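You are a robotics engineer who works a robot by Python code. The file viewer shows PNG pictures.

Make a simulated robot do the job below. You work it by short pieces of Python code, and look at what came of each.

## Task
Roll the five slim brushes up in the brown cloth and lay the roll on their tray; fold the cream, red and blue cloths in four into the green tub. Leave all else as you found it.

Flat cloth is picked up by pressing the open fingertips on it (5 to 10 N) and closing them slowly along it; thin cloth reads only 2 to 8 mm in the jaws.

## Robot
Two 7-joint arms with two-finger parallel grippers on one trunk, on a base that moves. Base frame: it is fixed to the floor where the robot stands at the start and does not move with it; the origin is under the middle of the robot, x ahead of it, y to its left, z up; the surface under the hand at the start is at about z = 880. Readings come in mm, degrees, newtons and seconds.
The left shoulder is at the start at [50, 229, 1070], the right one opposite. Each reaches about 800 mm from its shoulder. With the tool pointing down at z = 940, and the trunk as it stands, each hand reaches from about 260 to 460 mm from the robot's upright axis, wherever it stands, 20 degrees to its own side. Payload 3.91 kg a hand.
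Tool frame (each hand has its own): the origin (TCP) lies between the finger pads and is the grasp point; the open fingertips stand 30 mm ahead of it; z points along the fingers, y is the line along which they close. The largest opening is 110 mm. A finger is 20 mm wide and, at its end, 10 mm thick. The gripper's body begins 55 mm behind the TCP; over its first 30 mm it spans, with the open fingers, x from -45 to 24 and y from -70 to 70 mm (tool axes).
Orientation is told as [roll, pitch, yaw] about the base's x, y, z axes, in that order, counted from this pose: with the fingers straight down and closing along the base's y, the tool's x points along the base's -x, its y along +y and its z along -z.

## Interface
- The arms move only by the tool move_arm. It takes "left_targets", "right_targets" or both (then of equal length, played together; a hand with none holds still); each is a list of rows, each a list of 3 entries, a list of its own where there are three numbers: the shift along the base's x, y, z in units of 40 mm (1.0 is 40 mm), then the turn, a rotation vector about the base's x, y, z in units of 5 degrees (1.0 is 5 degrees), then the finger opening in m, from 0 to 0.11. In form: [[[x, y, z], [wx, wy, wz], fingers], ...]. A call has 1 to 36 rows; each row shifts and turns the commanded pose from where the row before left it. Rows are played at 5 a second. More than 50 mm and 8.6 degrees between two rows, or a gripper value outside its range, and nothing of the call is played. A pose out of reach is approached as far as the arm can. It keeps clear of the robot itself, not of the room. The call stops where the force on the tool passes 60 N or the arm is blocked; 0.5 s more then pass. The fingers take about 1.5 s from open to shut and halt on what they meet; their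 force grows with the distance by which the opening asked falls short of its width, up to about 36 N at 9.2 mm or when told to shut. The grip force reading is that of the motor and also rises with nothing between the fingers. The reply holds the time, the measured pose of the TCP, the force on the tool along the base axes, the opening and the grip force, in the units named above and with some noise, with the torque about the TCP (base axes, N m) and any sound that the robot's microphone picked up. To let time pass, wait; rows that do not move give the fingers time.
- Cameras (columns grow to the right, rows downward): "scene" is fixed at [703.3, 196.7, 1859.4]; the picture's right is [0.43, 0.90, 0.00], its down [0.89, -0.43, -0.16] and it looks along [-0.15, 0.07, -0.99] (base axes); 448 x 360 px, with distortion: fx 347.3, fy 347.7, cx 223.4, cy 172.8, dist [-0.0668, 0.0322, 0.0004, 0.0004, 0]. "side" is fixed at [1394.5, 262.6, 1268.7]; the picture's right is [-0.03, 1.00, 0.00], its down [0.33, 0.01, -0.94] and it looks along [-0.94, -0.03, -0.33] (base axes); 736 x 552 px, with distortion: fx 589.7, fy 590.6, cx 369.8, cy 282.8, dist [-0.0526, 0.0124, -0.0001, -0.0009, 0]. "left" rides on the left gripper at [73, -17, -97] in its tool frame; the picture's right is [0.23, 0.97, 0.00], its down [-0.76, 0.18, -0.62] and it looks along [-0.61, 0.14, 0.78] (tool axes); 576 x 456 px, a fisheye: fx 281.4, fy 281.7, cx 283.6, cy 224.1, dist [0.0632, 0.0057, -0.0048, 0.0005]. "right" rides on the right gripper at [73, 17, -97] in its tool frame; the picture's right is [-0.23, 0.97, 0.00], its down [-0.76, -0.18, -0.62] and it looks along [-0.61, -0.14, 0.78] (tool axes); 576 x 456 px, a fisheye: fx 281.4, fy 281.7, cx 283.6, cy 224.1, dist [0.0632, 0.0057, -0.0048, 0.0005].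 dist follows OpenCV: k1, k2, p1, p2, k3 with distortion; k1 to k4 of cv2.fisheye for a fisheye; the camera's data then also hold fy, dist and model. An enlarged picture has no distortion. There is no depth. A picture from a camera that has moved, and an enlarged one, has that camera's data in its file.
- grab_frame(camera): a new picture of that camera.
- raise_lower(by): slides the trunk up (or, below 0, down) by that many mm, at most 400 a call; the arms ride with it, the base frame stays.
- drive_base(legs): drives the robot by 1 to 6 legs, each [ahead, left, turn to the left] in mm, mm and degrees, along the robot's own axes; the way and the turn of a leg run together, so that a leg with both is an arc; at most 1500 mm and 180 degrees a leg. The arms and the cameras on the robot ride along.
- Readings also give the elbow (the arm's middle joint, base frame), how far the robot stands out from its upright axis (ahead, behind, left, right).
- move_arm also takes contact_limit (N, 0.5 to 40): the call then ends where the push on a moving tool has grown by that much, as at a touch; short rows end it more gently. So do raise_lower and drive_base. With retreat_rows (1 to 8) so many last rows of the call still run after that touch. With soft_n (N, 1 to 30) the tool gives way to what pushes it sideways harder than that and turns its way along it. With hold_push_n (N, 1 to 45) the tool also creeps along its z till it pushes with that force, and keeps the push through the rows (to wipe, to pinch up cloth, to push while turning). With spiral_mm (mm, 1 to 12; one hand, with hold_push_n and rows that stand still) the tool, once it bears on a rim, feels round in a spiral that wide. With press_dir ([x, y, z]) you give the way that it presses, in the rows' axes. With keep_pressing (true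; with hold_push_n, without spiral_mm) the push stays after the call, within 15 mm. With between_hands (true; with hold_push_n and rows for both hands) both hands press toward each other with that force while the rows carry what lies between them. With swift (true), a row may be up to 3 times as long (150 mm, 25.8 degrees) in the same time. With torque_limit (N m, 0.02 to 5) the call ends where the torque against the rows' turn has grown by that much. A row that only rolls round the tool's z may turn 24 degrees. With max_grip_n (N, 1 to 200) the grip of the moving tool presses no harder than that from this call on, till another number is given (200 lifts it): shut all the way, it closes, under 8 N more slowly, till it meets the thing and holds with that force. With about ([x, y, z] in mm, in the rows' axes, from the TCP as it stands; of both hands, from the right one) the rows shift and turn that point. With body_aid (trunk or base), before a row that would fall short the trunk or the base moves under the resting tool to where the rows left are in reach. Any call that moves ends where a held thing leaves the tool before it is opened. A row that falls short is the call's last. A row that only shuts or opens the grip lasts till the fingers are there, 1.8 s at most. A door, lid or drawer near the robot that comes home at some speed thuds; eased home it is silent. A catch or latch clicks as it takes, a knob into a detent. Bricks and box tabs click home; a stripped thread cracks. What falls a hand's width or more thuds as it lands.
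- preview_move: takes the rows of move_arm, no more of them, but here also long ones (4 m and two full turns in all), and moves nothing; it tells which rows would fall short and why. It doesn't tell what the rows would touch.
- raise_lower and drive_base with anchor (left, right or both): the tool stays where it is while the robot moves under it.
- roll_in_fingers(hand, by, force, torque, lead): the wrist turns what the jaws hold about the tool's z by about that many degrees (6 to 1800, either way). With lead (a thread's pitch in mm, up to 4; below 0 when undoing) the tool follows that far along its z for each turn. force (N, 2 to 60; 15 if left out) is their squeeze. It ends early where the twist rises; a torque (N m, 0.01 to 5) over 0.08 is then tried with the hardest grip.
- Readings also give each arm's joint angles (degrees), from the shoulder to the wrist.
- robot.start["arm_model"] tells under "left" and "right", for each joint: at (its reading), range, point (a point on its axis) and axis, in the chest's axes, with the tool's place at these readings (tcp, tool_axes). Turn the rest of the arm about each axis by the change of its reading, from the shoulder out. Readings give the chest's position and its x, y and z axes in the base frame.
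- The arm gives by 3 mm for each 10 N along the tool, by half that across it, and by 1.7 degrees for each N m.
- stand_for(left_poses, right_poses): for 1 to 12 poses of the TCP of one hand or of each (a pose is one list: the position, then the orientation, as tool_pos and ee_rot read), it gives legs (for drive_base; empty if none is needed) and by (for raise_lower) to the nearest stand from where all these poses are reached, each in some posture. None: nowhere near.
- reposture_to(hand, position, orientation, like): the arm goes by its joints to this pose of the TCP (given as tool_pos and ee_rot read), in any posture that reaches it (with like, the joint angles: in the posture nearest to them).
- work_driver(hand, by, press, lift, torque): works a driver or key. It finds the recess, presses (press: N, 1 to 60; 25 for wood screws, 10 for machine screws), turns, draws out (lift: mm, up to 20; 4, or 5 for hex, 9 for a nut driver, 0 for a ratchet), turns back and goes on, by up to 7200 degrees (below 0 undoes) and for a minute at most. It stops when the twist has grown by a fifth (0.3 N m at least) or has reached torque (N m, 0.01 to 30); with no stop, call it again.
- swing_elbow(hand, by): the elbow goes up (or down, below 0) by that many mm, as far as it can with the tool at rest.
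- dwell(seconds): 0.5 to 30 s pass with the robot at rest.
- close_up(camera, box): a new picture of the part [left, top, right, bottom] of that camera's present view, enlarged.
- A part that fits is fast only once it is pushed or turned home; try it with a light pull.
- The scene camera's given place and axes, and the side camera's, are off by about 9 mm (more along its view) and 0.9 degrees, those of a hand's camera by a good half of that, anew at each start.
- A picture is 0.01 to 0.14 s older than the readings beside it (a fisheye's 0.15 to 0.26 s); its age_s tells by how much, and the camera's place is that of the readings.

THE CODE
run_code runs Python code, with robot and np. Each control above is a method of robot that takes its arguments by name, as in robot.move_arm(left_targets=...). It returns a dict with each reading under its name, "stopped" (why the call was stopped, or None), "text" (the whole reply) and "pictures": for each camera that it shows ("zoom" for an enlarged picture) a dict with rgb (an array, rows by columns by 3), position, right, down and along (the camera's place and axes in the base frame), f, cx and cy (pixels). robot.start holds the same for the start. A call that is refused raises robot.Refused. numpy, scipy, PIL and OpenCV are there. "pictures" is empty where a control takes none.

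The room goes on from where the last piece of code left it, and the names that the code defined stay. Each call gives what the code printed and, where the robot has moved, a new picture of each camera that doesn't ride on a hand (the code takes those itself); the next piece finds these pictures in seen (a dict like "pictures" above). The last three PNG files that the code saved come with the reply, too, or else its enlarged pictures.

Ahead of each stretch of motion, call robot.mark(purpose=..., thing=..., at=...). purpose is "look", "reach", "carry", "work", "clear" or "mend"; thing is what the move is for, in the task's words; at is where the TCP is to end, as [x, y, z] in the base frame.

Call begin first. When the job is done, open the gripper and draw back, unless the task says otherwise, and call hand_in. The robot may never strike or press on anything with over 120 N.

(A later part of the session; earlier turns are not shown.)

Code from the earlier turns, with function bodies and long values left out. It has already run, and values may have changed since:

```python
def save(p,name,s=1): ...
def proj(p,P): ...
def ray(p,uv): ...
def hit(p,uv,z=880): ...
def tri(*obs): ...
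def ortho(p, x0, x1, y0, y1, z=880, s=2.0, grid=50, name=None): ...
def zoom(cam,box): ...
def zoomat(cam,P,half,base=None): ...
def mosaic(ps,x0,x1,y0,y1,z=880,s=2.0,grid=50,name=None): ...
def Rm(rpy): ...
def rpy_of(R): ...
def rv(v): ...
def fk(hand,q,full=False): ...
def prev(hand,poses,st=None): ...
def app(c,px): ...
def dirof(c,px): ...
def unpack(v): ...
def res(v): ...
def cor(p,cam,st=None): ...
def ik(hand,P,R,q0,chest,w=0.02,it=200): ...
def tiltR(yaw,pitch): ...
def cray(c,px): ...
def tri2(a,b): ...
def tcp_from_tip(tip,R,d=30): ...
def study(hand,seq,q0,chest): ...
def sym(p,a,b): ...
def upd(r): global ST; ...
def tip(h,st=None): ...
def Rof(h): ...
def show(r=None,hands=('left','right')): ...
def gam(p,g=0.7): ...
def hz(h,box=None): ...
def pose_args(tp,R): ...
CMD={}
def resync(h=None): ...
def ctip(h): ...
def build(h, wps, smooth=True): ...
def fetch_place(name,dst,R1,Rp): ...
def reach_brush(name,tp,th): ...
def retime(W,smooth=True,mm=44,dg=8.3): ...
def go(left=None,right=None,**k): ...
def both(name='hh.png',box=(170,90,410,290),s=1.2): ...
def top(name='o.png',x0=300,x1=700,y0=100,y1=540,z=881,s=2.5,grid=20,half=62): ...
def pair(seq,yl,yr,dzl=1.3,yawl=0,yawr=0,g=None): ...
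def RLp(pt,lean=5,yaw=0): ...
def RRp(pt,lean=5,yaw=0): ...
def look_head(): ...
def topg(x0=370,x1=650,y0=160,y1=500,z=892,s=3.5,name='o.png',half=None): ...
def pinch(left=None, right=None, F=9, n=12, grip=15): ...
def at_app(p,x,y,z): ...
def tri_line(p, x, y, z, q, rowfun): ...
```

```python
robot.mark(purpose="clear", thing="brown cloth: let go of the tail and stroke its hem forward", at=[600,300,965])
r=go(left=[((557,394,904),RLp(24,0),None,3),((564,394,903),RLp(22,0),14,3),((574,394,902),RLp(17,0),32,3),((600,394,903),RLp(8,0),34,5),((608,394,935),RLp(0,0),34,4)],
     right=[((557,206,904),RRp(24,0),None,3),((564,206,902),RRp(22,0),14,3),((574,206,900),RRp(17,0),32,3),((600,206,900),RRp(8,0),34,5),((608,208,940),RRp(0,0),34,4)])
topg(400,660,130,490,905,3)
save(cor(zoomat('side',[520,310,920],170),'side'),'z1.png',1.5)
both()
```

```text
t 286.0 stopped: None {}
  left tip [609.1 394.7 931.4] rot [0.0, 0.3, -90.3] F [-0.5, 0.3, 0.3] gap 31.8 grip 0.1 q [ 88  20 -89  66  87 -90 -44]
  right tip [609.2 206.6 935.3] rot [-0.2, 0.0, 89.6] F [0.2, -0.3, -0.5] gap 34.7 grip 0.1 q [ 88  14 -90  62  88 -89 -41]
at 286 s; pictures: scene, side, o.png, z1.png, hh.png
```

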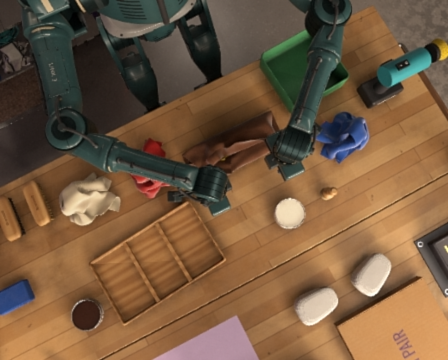

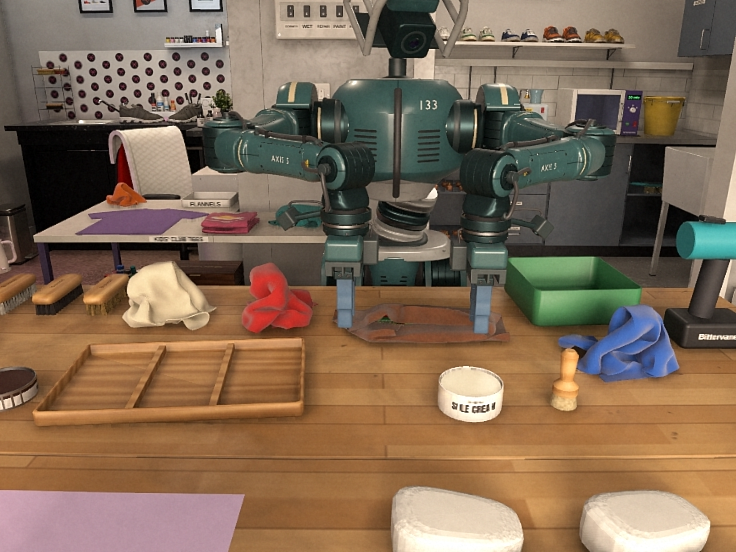

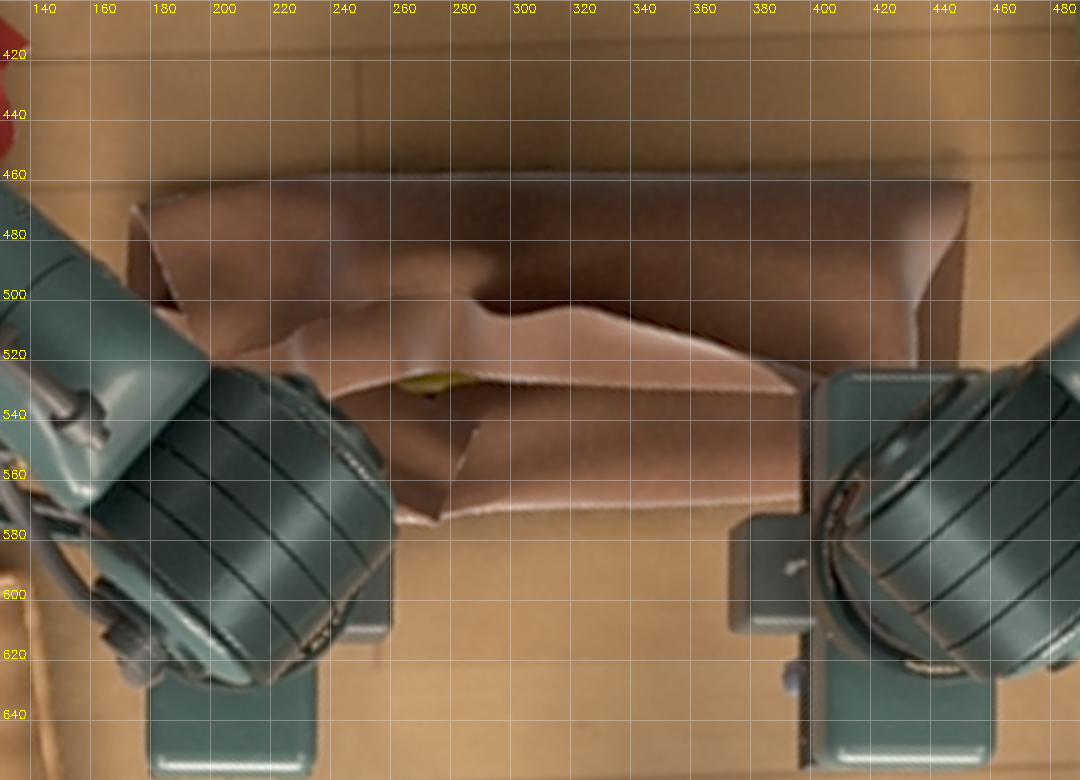

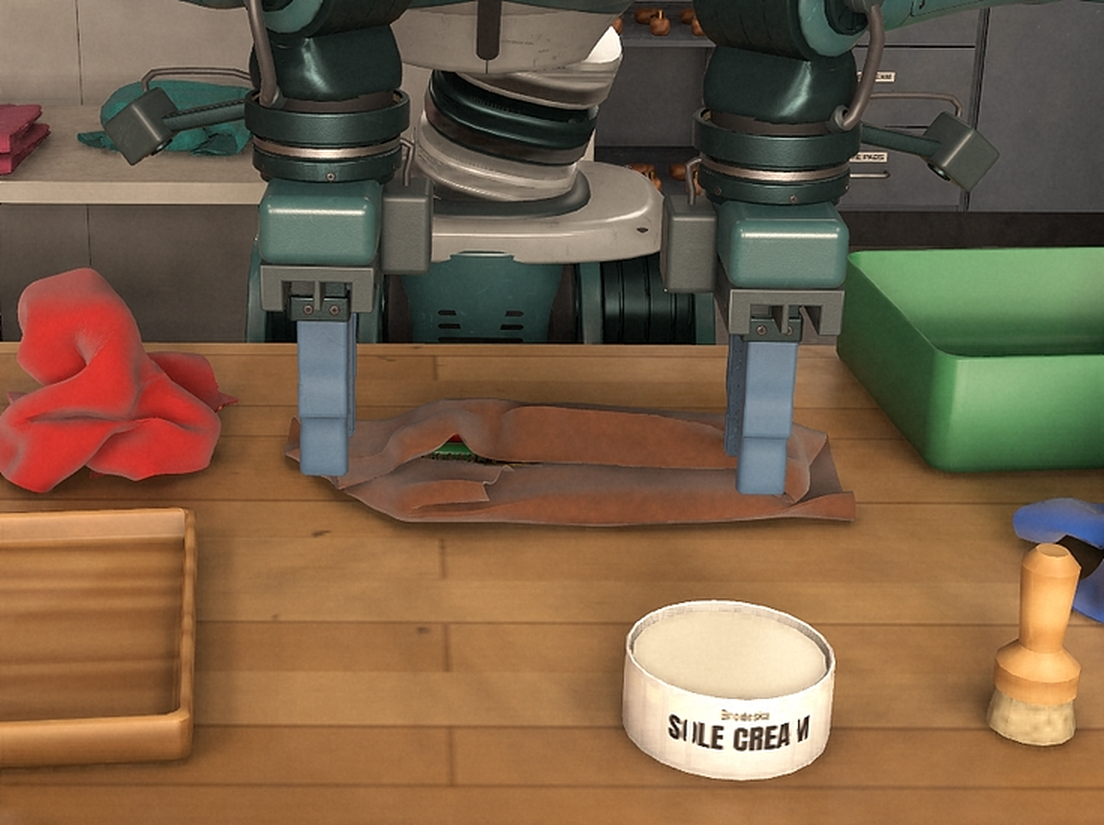

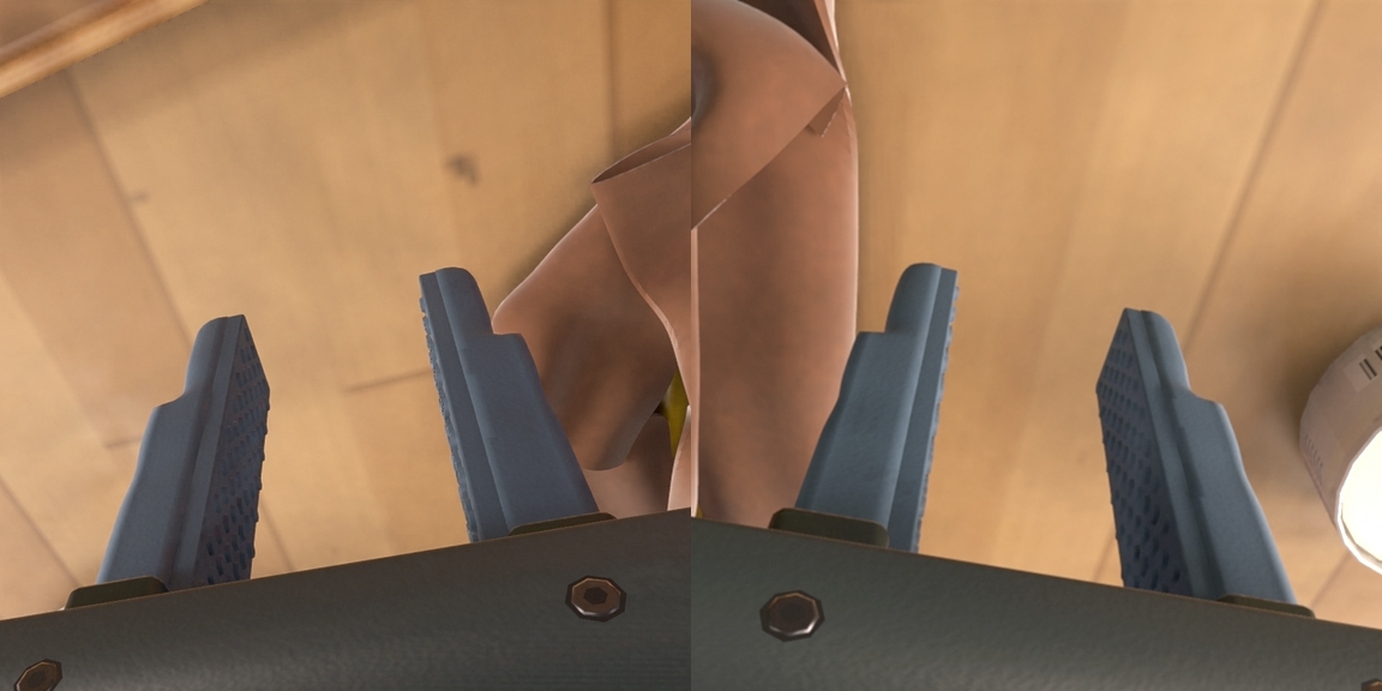

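```python
save(cor(zoomat('side',[520,280,905],75),'side'),'z1.png',1.5)
save(cor(zoomat('side',[520,385,905],75),'side'),'z2.png',1.5)
topg(440,600,220,420,905,5)
```

```text
at 286 s; pictures: z1.png, z2.png, o.png
```

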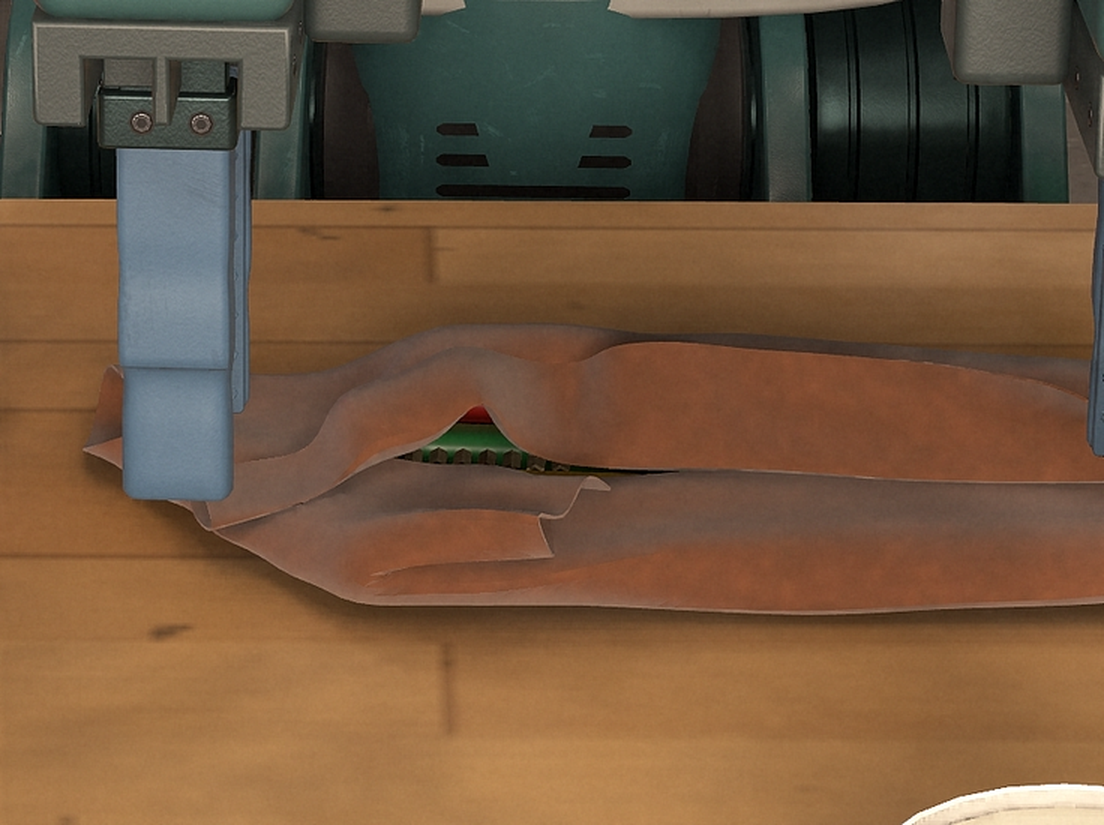

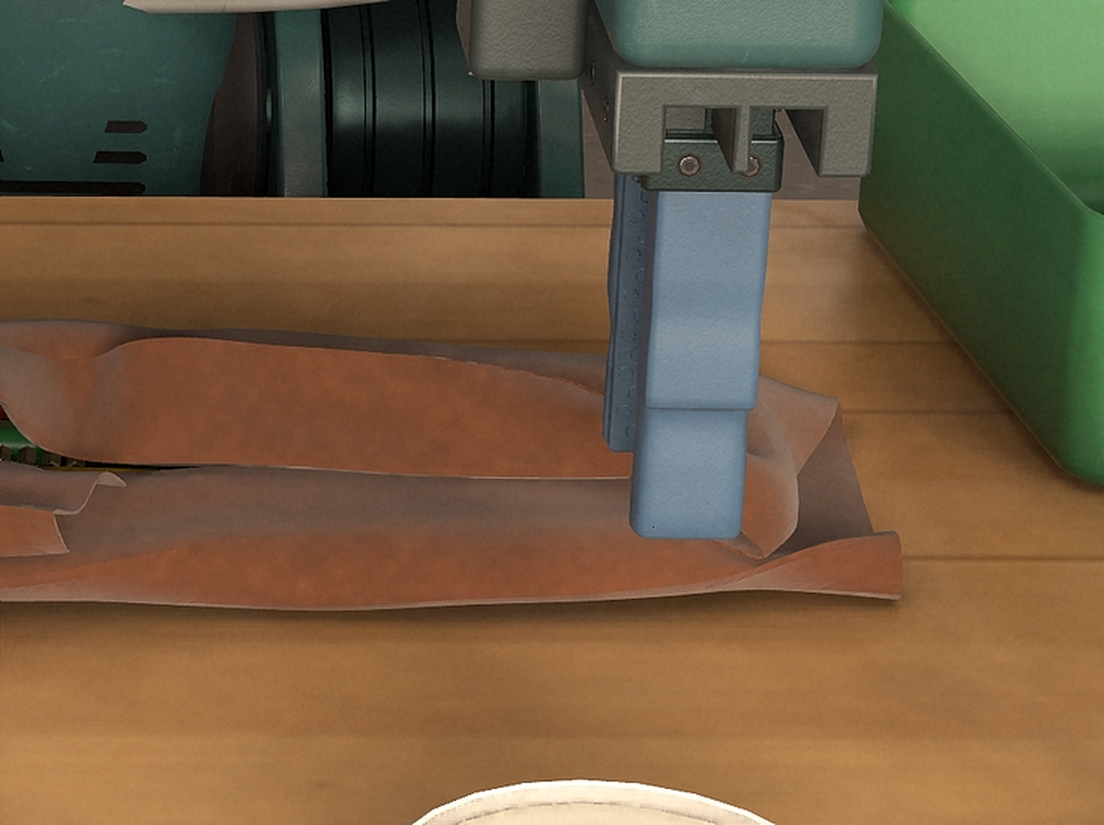

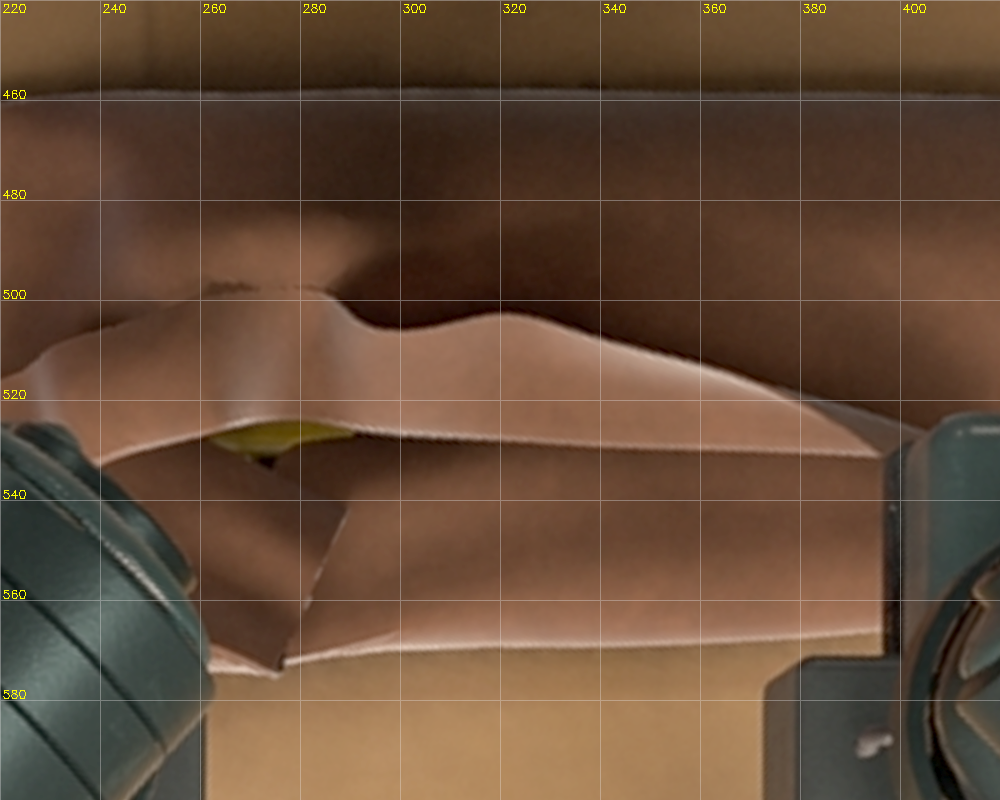

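```python
resync(); CMD['left'][2]=34; CMD['right'][2]=34
robot.mark(purpose="reach", thing="brown cloth: far fold of the roll", at=[590,338,915])
r=go(left=[((600,396,910),RLp(6,5),12,4),((583,396,887),RLp(10,5),2,5)],
     right=[((603,262,920),RRp(6,5),12,4),((589,286,886),RRp(10,5),2,5)])
save(cor(zoomat('side',[540,330,905],130),'side'),'z1.png',1.5)
both()
```

```text
t 288.4 stopped: None {}
  left tip [583.4 396.1 886.7] rot [-9.8, -4.9, -89.1] F [-0.7, 0.4, 0.4] gap 0.0 grip 26.3 q [ 82  20 -88  61  94 -90 -49]
  right tip [588.3 286.5 885.9] rot [10.1, -4.9, 89.4] F [0.0, -0.2, 0.1] gap 0.0 grip 25.6 q [ 82  -2 -86  41  92 -90 -47]
at 288 s; pictures: scene, side, z1.png, hh.png
```

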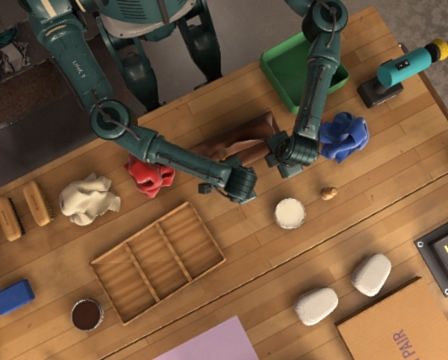

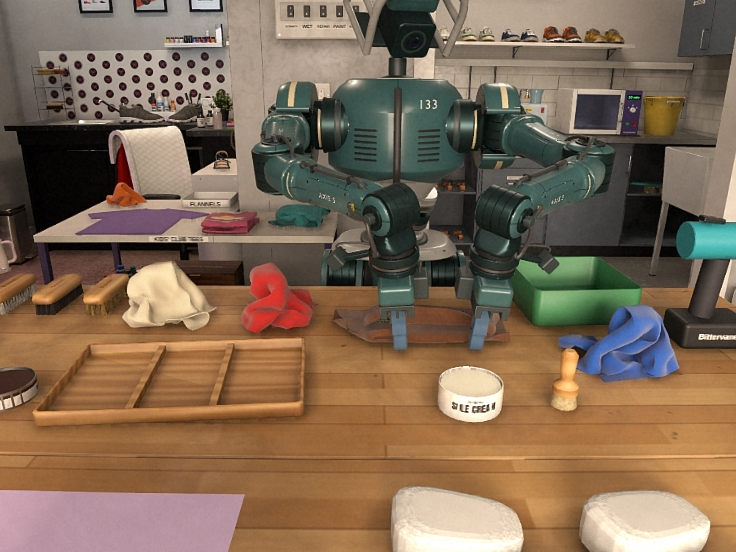

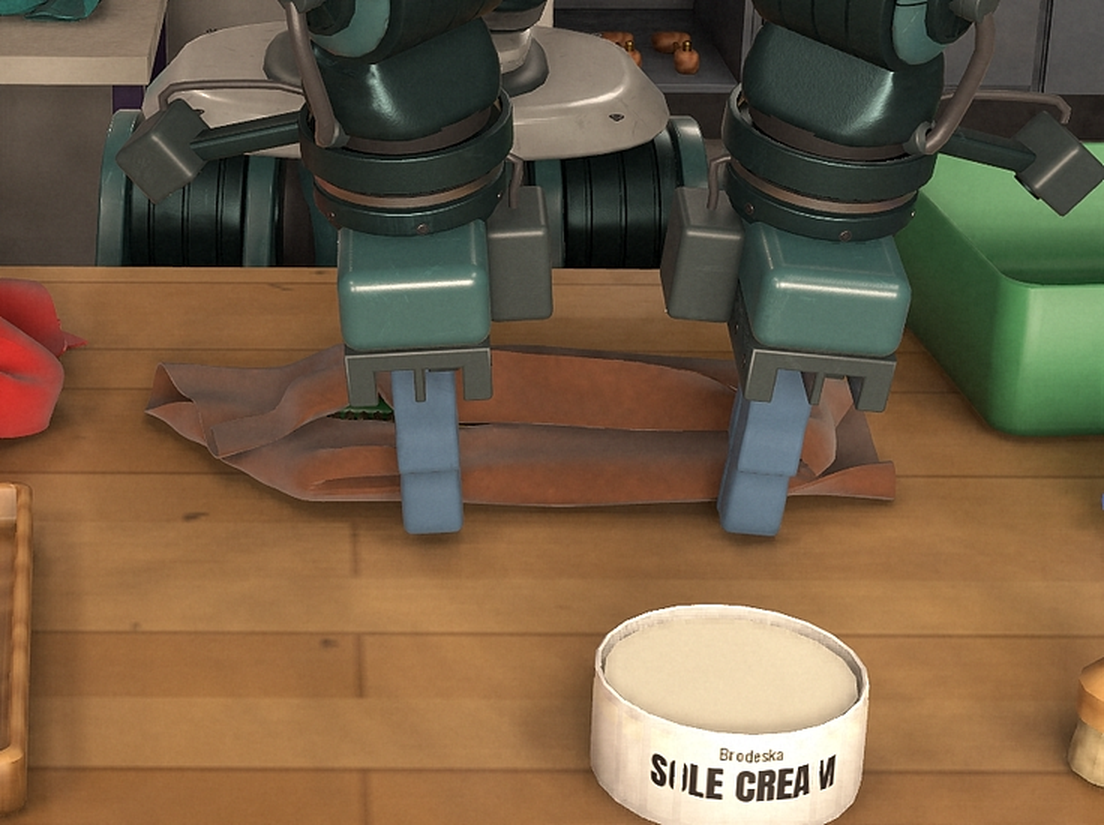

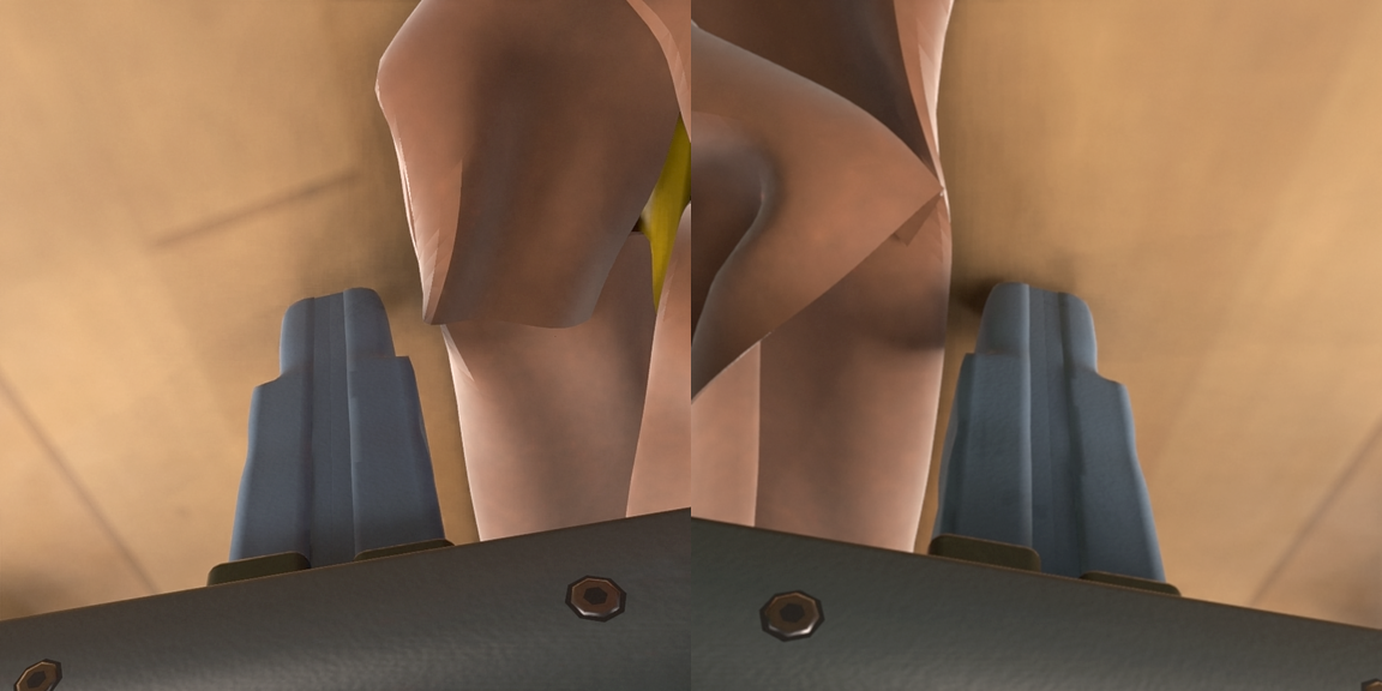

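```python
robot.mark(purpose="work", thing="brown cloth: push the fold in to tighten the roll", at=[565,338,920])
r=go(left=[((574,395,885),RLp(10,5),2,2),((558,395,889),RLp(10,5),2,5)],
     right=[((579,286,883.5),RRp(10,5),2,2),((562,286,888),RRp(10,5),2,5)])
save(cor(zoomat('side',[540,330,905],130),'side'),'z1.png',1.5)
topg(430,620,150,470,905,3.2)
both()
```

```text
t 290.1 stopped: None {}
  left tip [558.5 395.5 889. ] rot [-9.8, -4.9, -89.1] F [-0.8, 0.3, 0.5] gap 0.0 grip 25.7 q [ 82  24 -88  71  94 -89 -44]
  right tip [561.8 286.5 888.1] rot [10.1, -5.0, 89.4] F [0.3, 0.0, -0.4] gap 0.0 grip 26.1 q [ 81   4 -86  55  92 -90 -40]
at 291 s; pictures: scene, side, z1.png, o.png, hh.png
```

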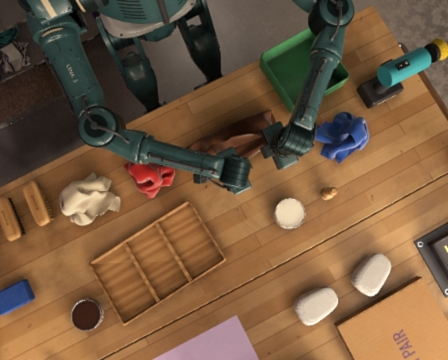

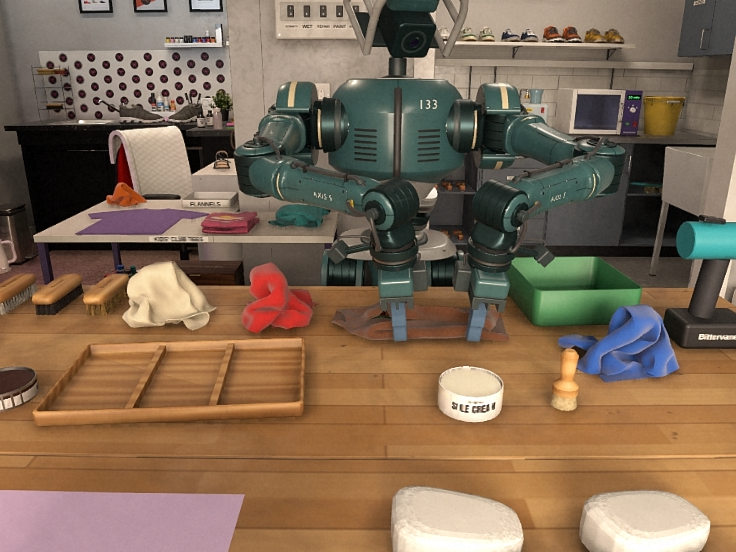

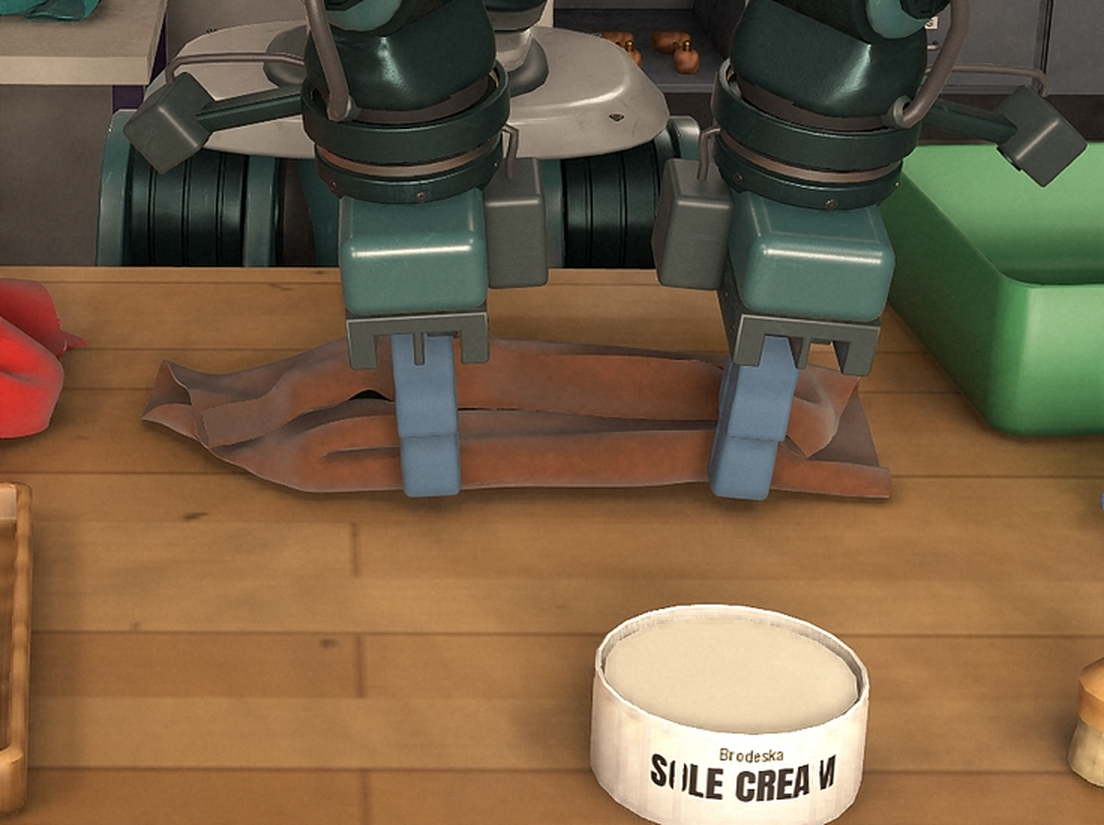

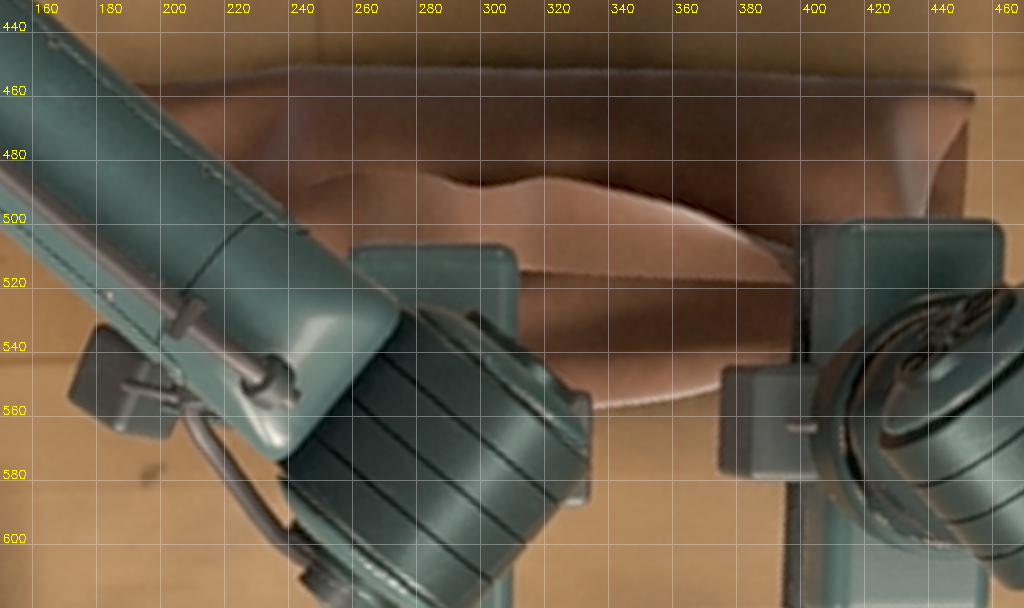

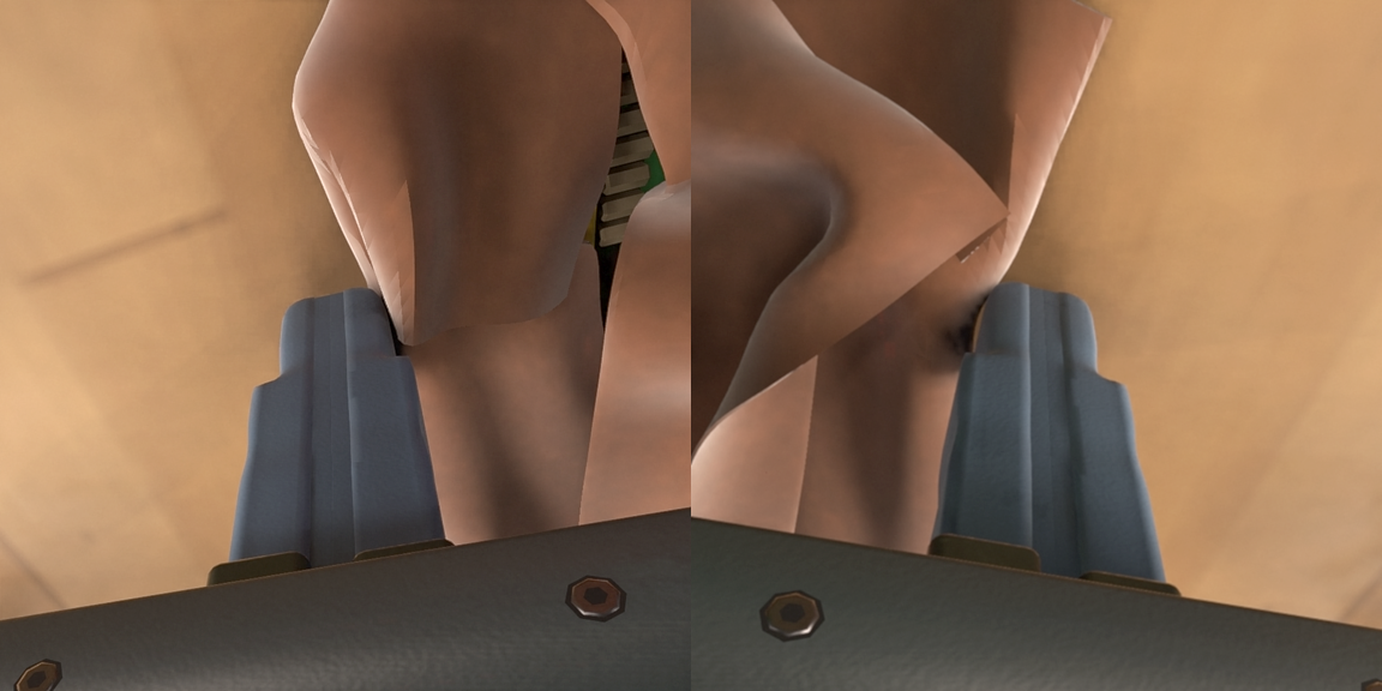

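```python
robot.mark(purpose="mend", thing="brown cloth: open the short far flap, to wrap the roll tighter", at=[545,335,945])
r=go(left=[((563,395,902),RLp(8,5),2,2),((553,392,918),RLp(4,5),2,3),((540,390,916),RLp(0,5),2,2)],
     right=[((567,284,902),RRp(8,5),2,2),((557,276,920),RRp(4,5),2,3),((543,270,918),RRp(0,5),2,2)])
save(cor(zoomat('side',[540,330,905],130),'side'),'z1.png',1.5)
topg(430,620,150,470,895,3.2)
both()
```

```text
t 293.3 stopped: None {}
  left tip [540.5 390.5 915.9] rot [0.1, -5.0, -89.9] F [-0.9, 0.2, 0.4] gap 0.0 grip 26.2 q [ 84  31 -87  89  87 -85 -33]
  right tip [542.6 270.6 918. ] rot [0.3, -5.2, 90.2] F [0.1, -0.3, -0.2] gap 0.0 grip 25.7 q [ 85  15 -88  78  87 -85 -27]
at 293 s; pictures: scene, side, z1.png, o.png, hh.png
```

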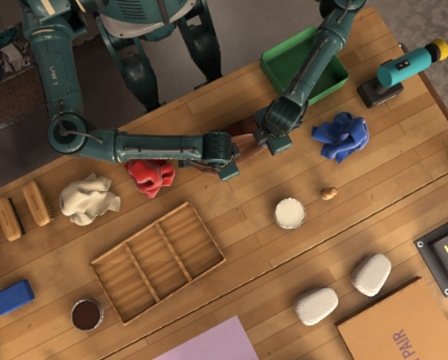

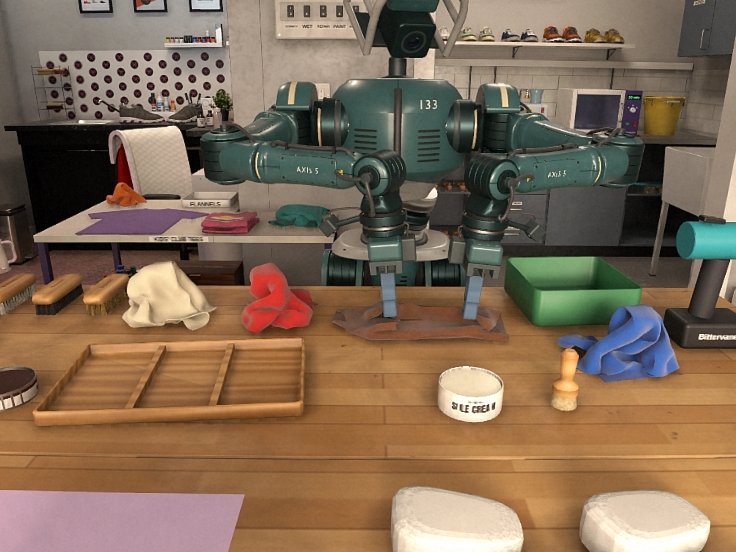

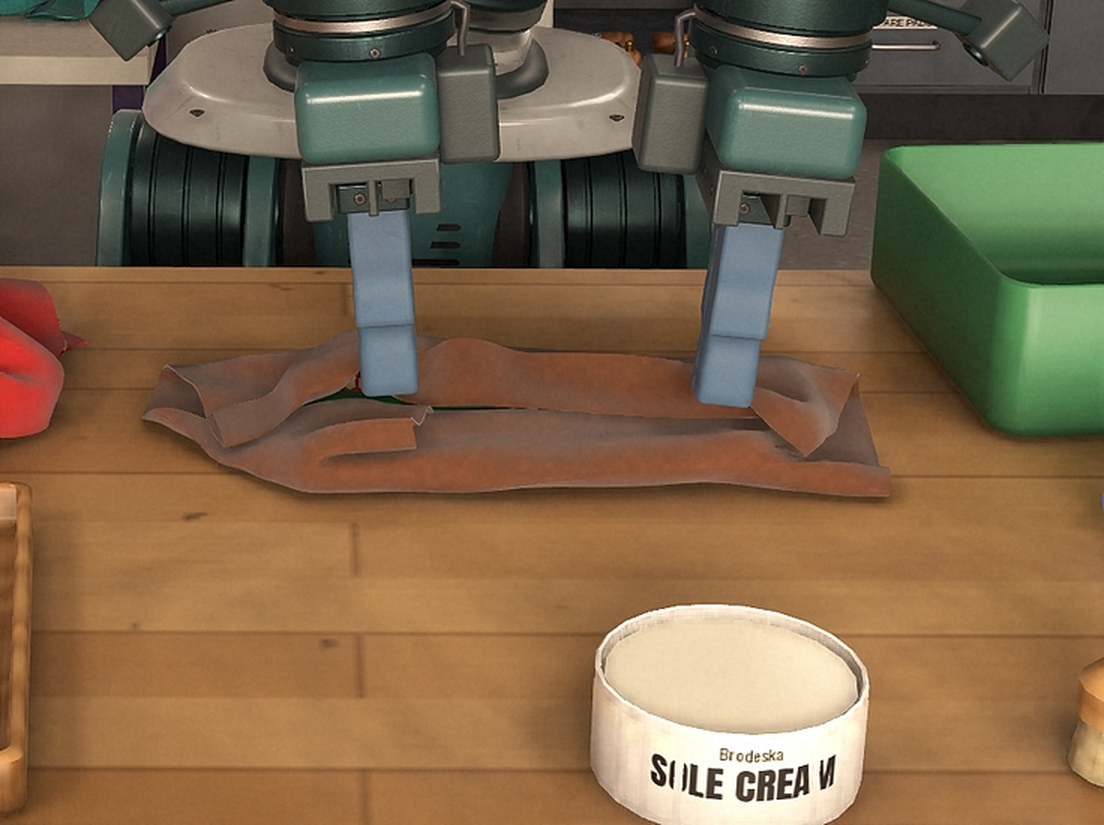

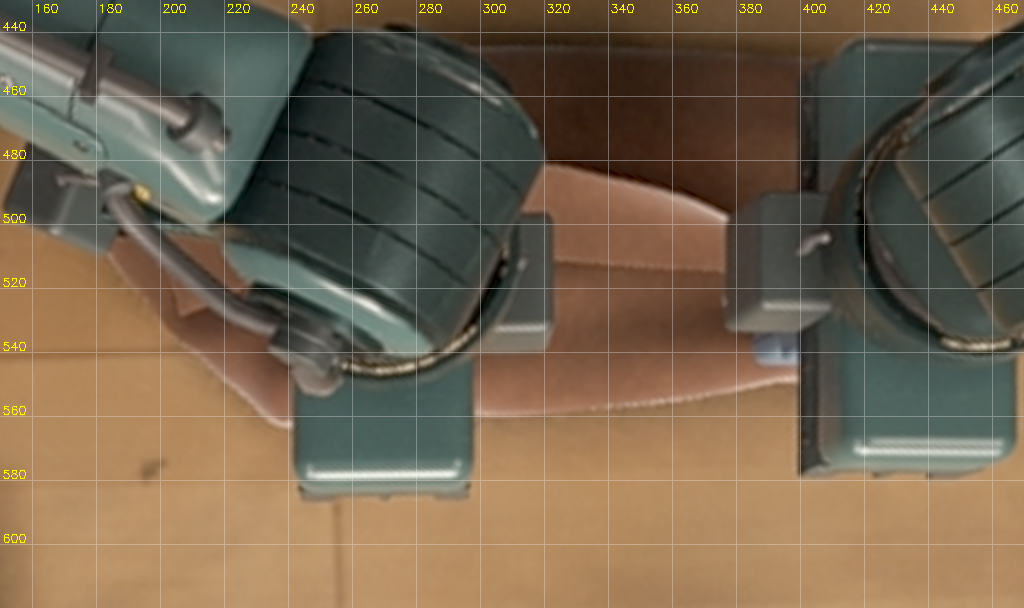

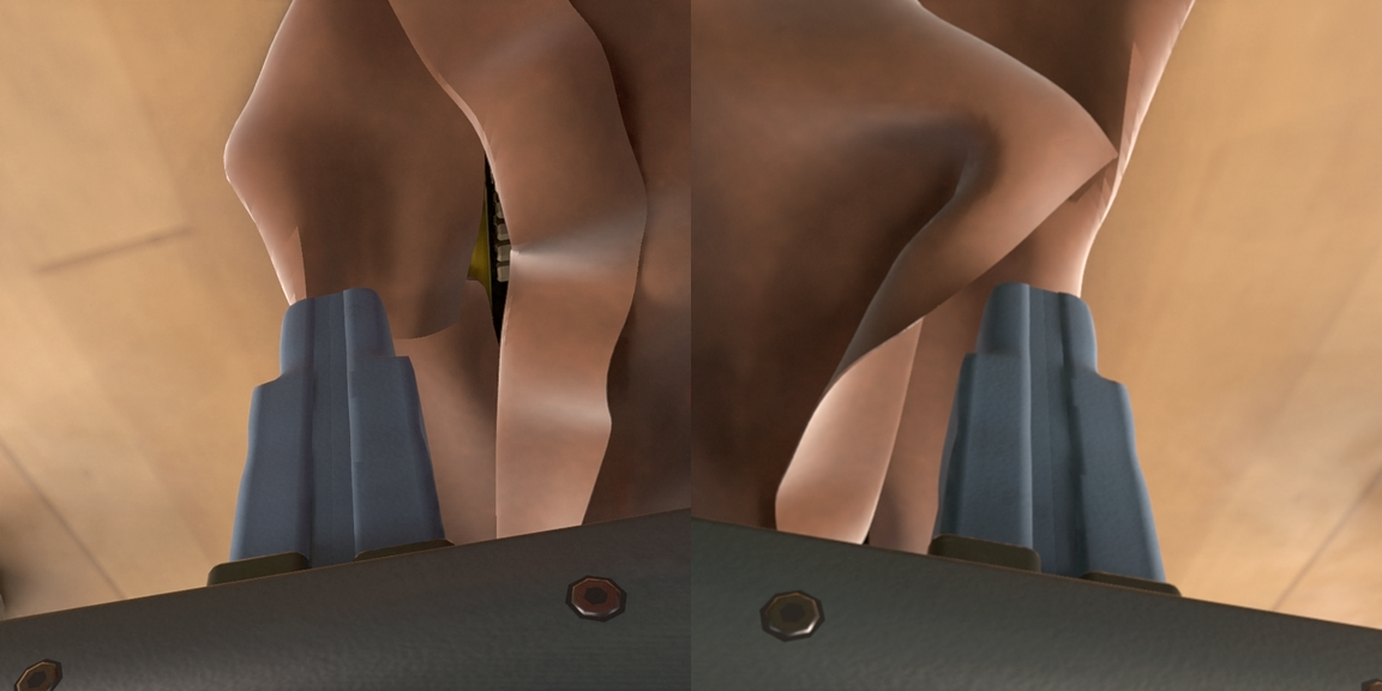

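```python
robot.mark(purpose="mend", thing="brown cloth: stroke the far flap open", at=[575,318,915])
r=go(left=[((533,390,902),RLp(0,4),2,3),((536,390,888),RLp(0,3),2,3),((548,390,885.5),RLp(0,3),2,3),((574,391,885.5),RLp(0,3),2,5)],
     right=[((538,270,903),RRp(0,4),2,3),((541,268,888),RRp(0,3),2,3),((551,260,885),RRp(0,3),2,3),((574,240,884.5),RRp(0,3),2,5)])
save(cor(zoomat('side',[550,320,905],150),'side'),'z1.png',1.5)
topg(430,660,150,470,895,3.2)
both()
```

```text
t 297.0 stopped: None {}
  left tip [573.2 389.1 896.4] rot [-0.4, -3.5, -90.0] F [-5.5, -0.6, 19.8] gap 0.0 grip 25.6 q [ 83  26 -89  77  87 -84 -39]
  right tip [574.3 240.7 885.1] rot [0.1, -3.1, 90.3] F [-0.1, -0.2, -0.4] gap 0.0 grip 25.4 q [ 82  14 -89  69  85 -84 -35]
at 297 s; pictures: scene, side, z1.png, o.png, hh.png
```

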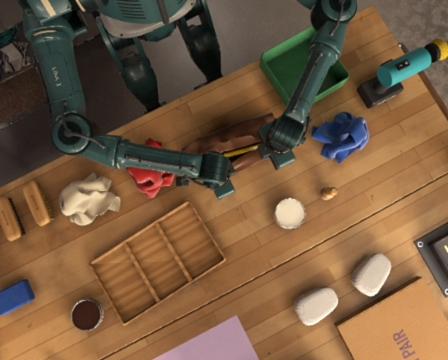

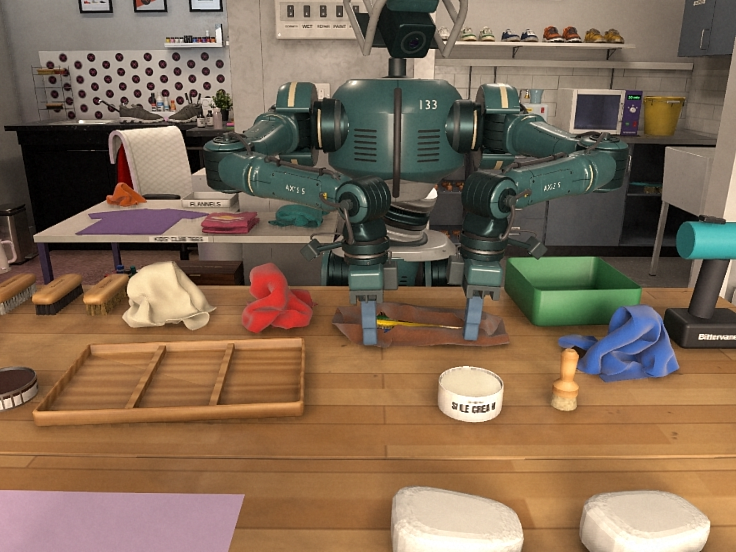

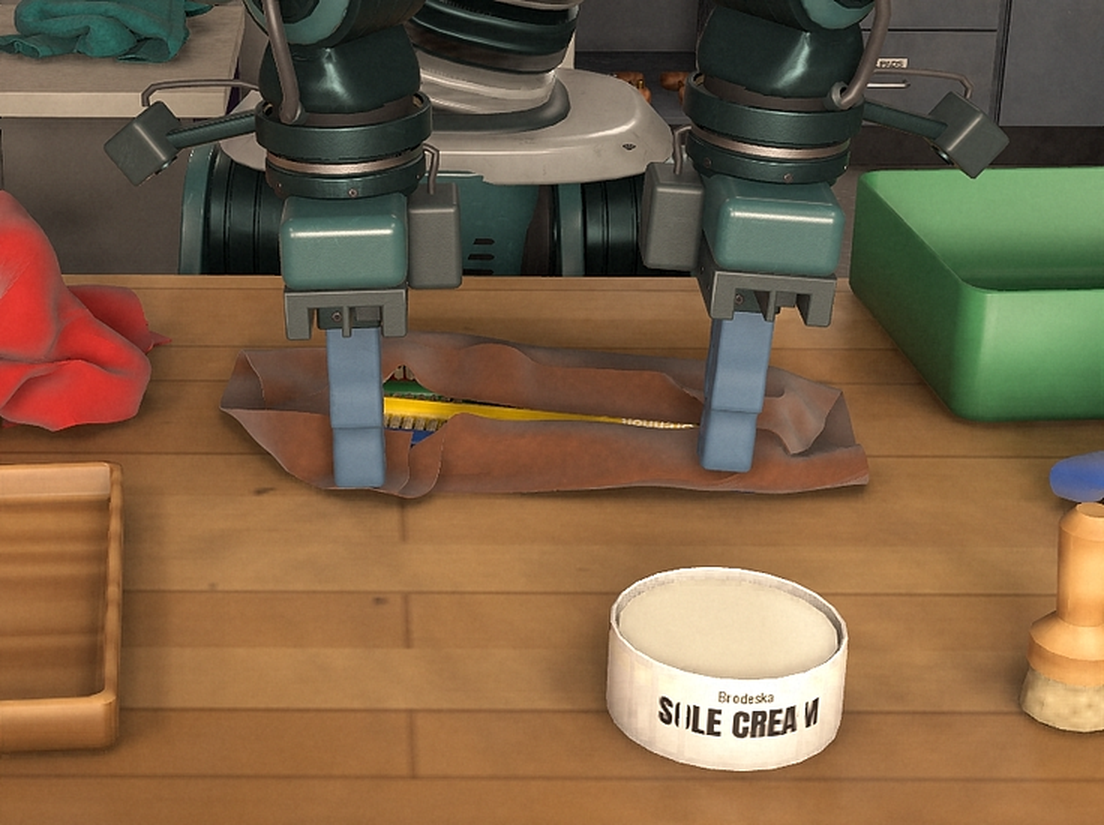

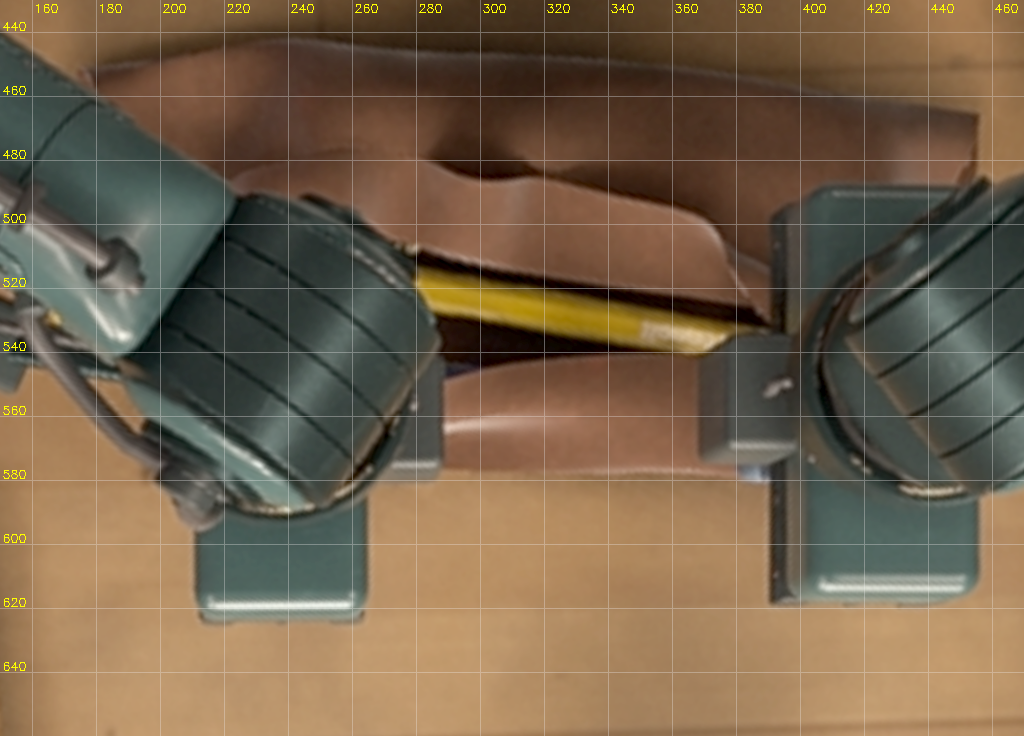

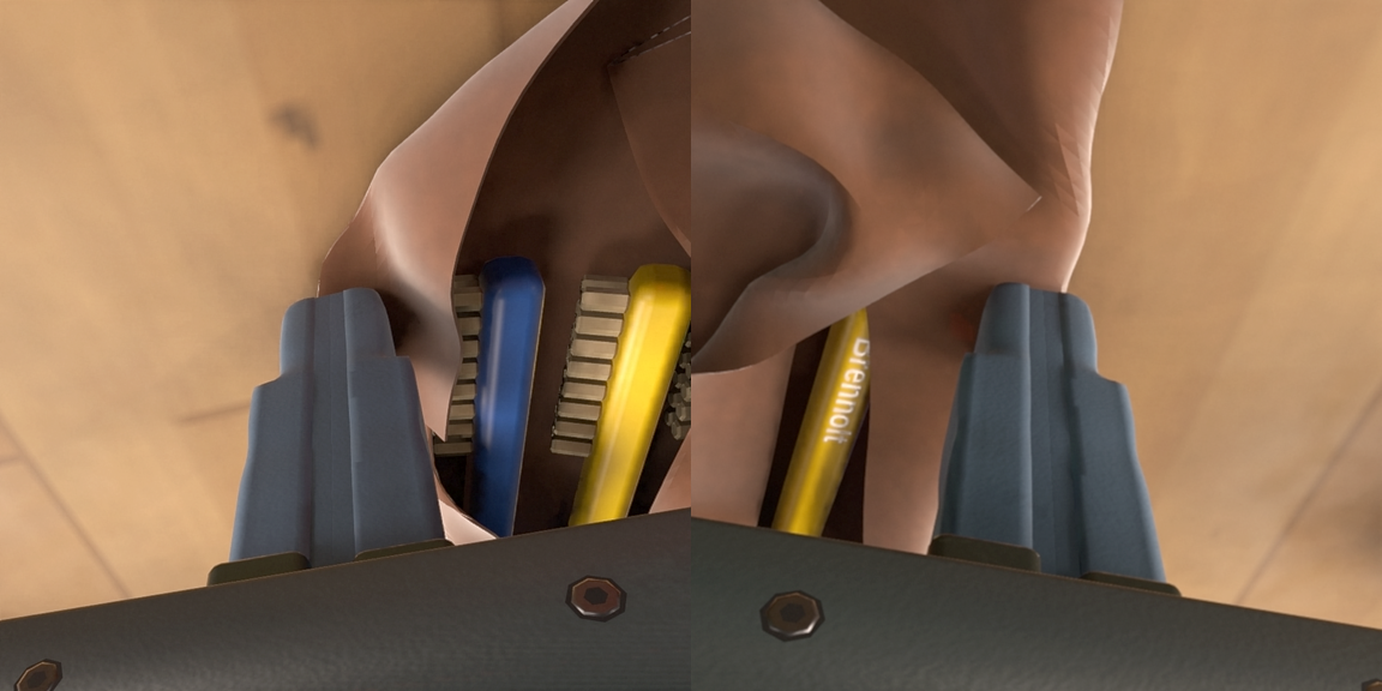

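```python
robot.mark(purpose="mend", thing="brown cloth: take the fingertip off the blue brush", at=[578,390,940])
r=go(left=[((574,390,900),RLp(0,3),2,2),((580,390,912),RLp(0,3),2,2)], check=False)
save(cor(zoomat('side',[550,320,905],150),'side'),'z1.png',1.5)
topg(430,660,150,470,890,3.2)
both()
```

```text
t 298.4 stopped: None {}
  left tip [580.  390.2 912. ] rot [-0.3, -3.2, -90.0] F [-1.1, 0.6, 0.2] gap 0.0 grip 26.1 q [ 84  25 -88  76  87 -86 -40]
at 298 s; pictures: scene, side, z1.png, o.png, hh.png
```

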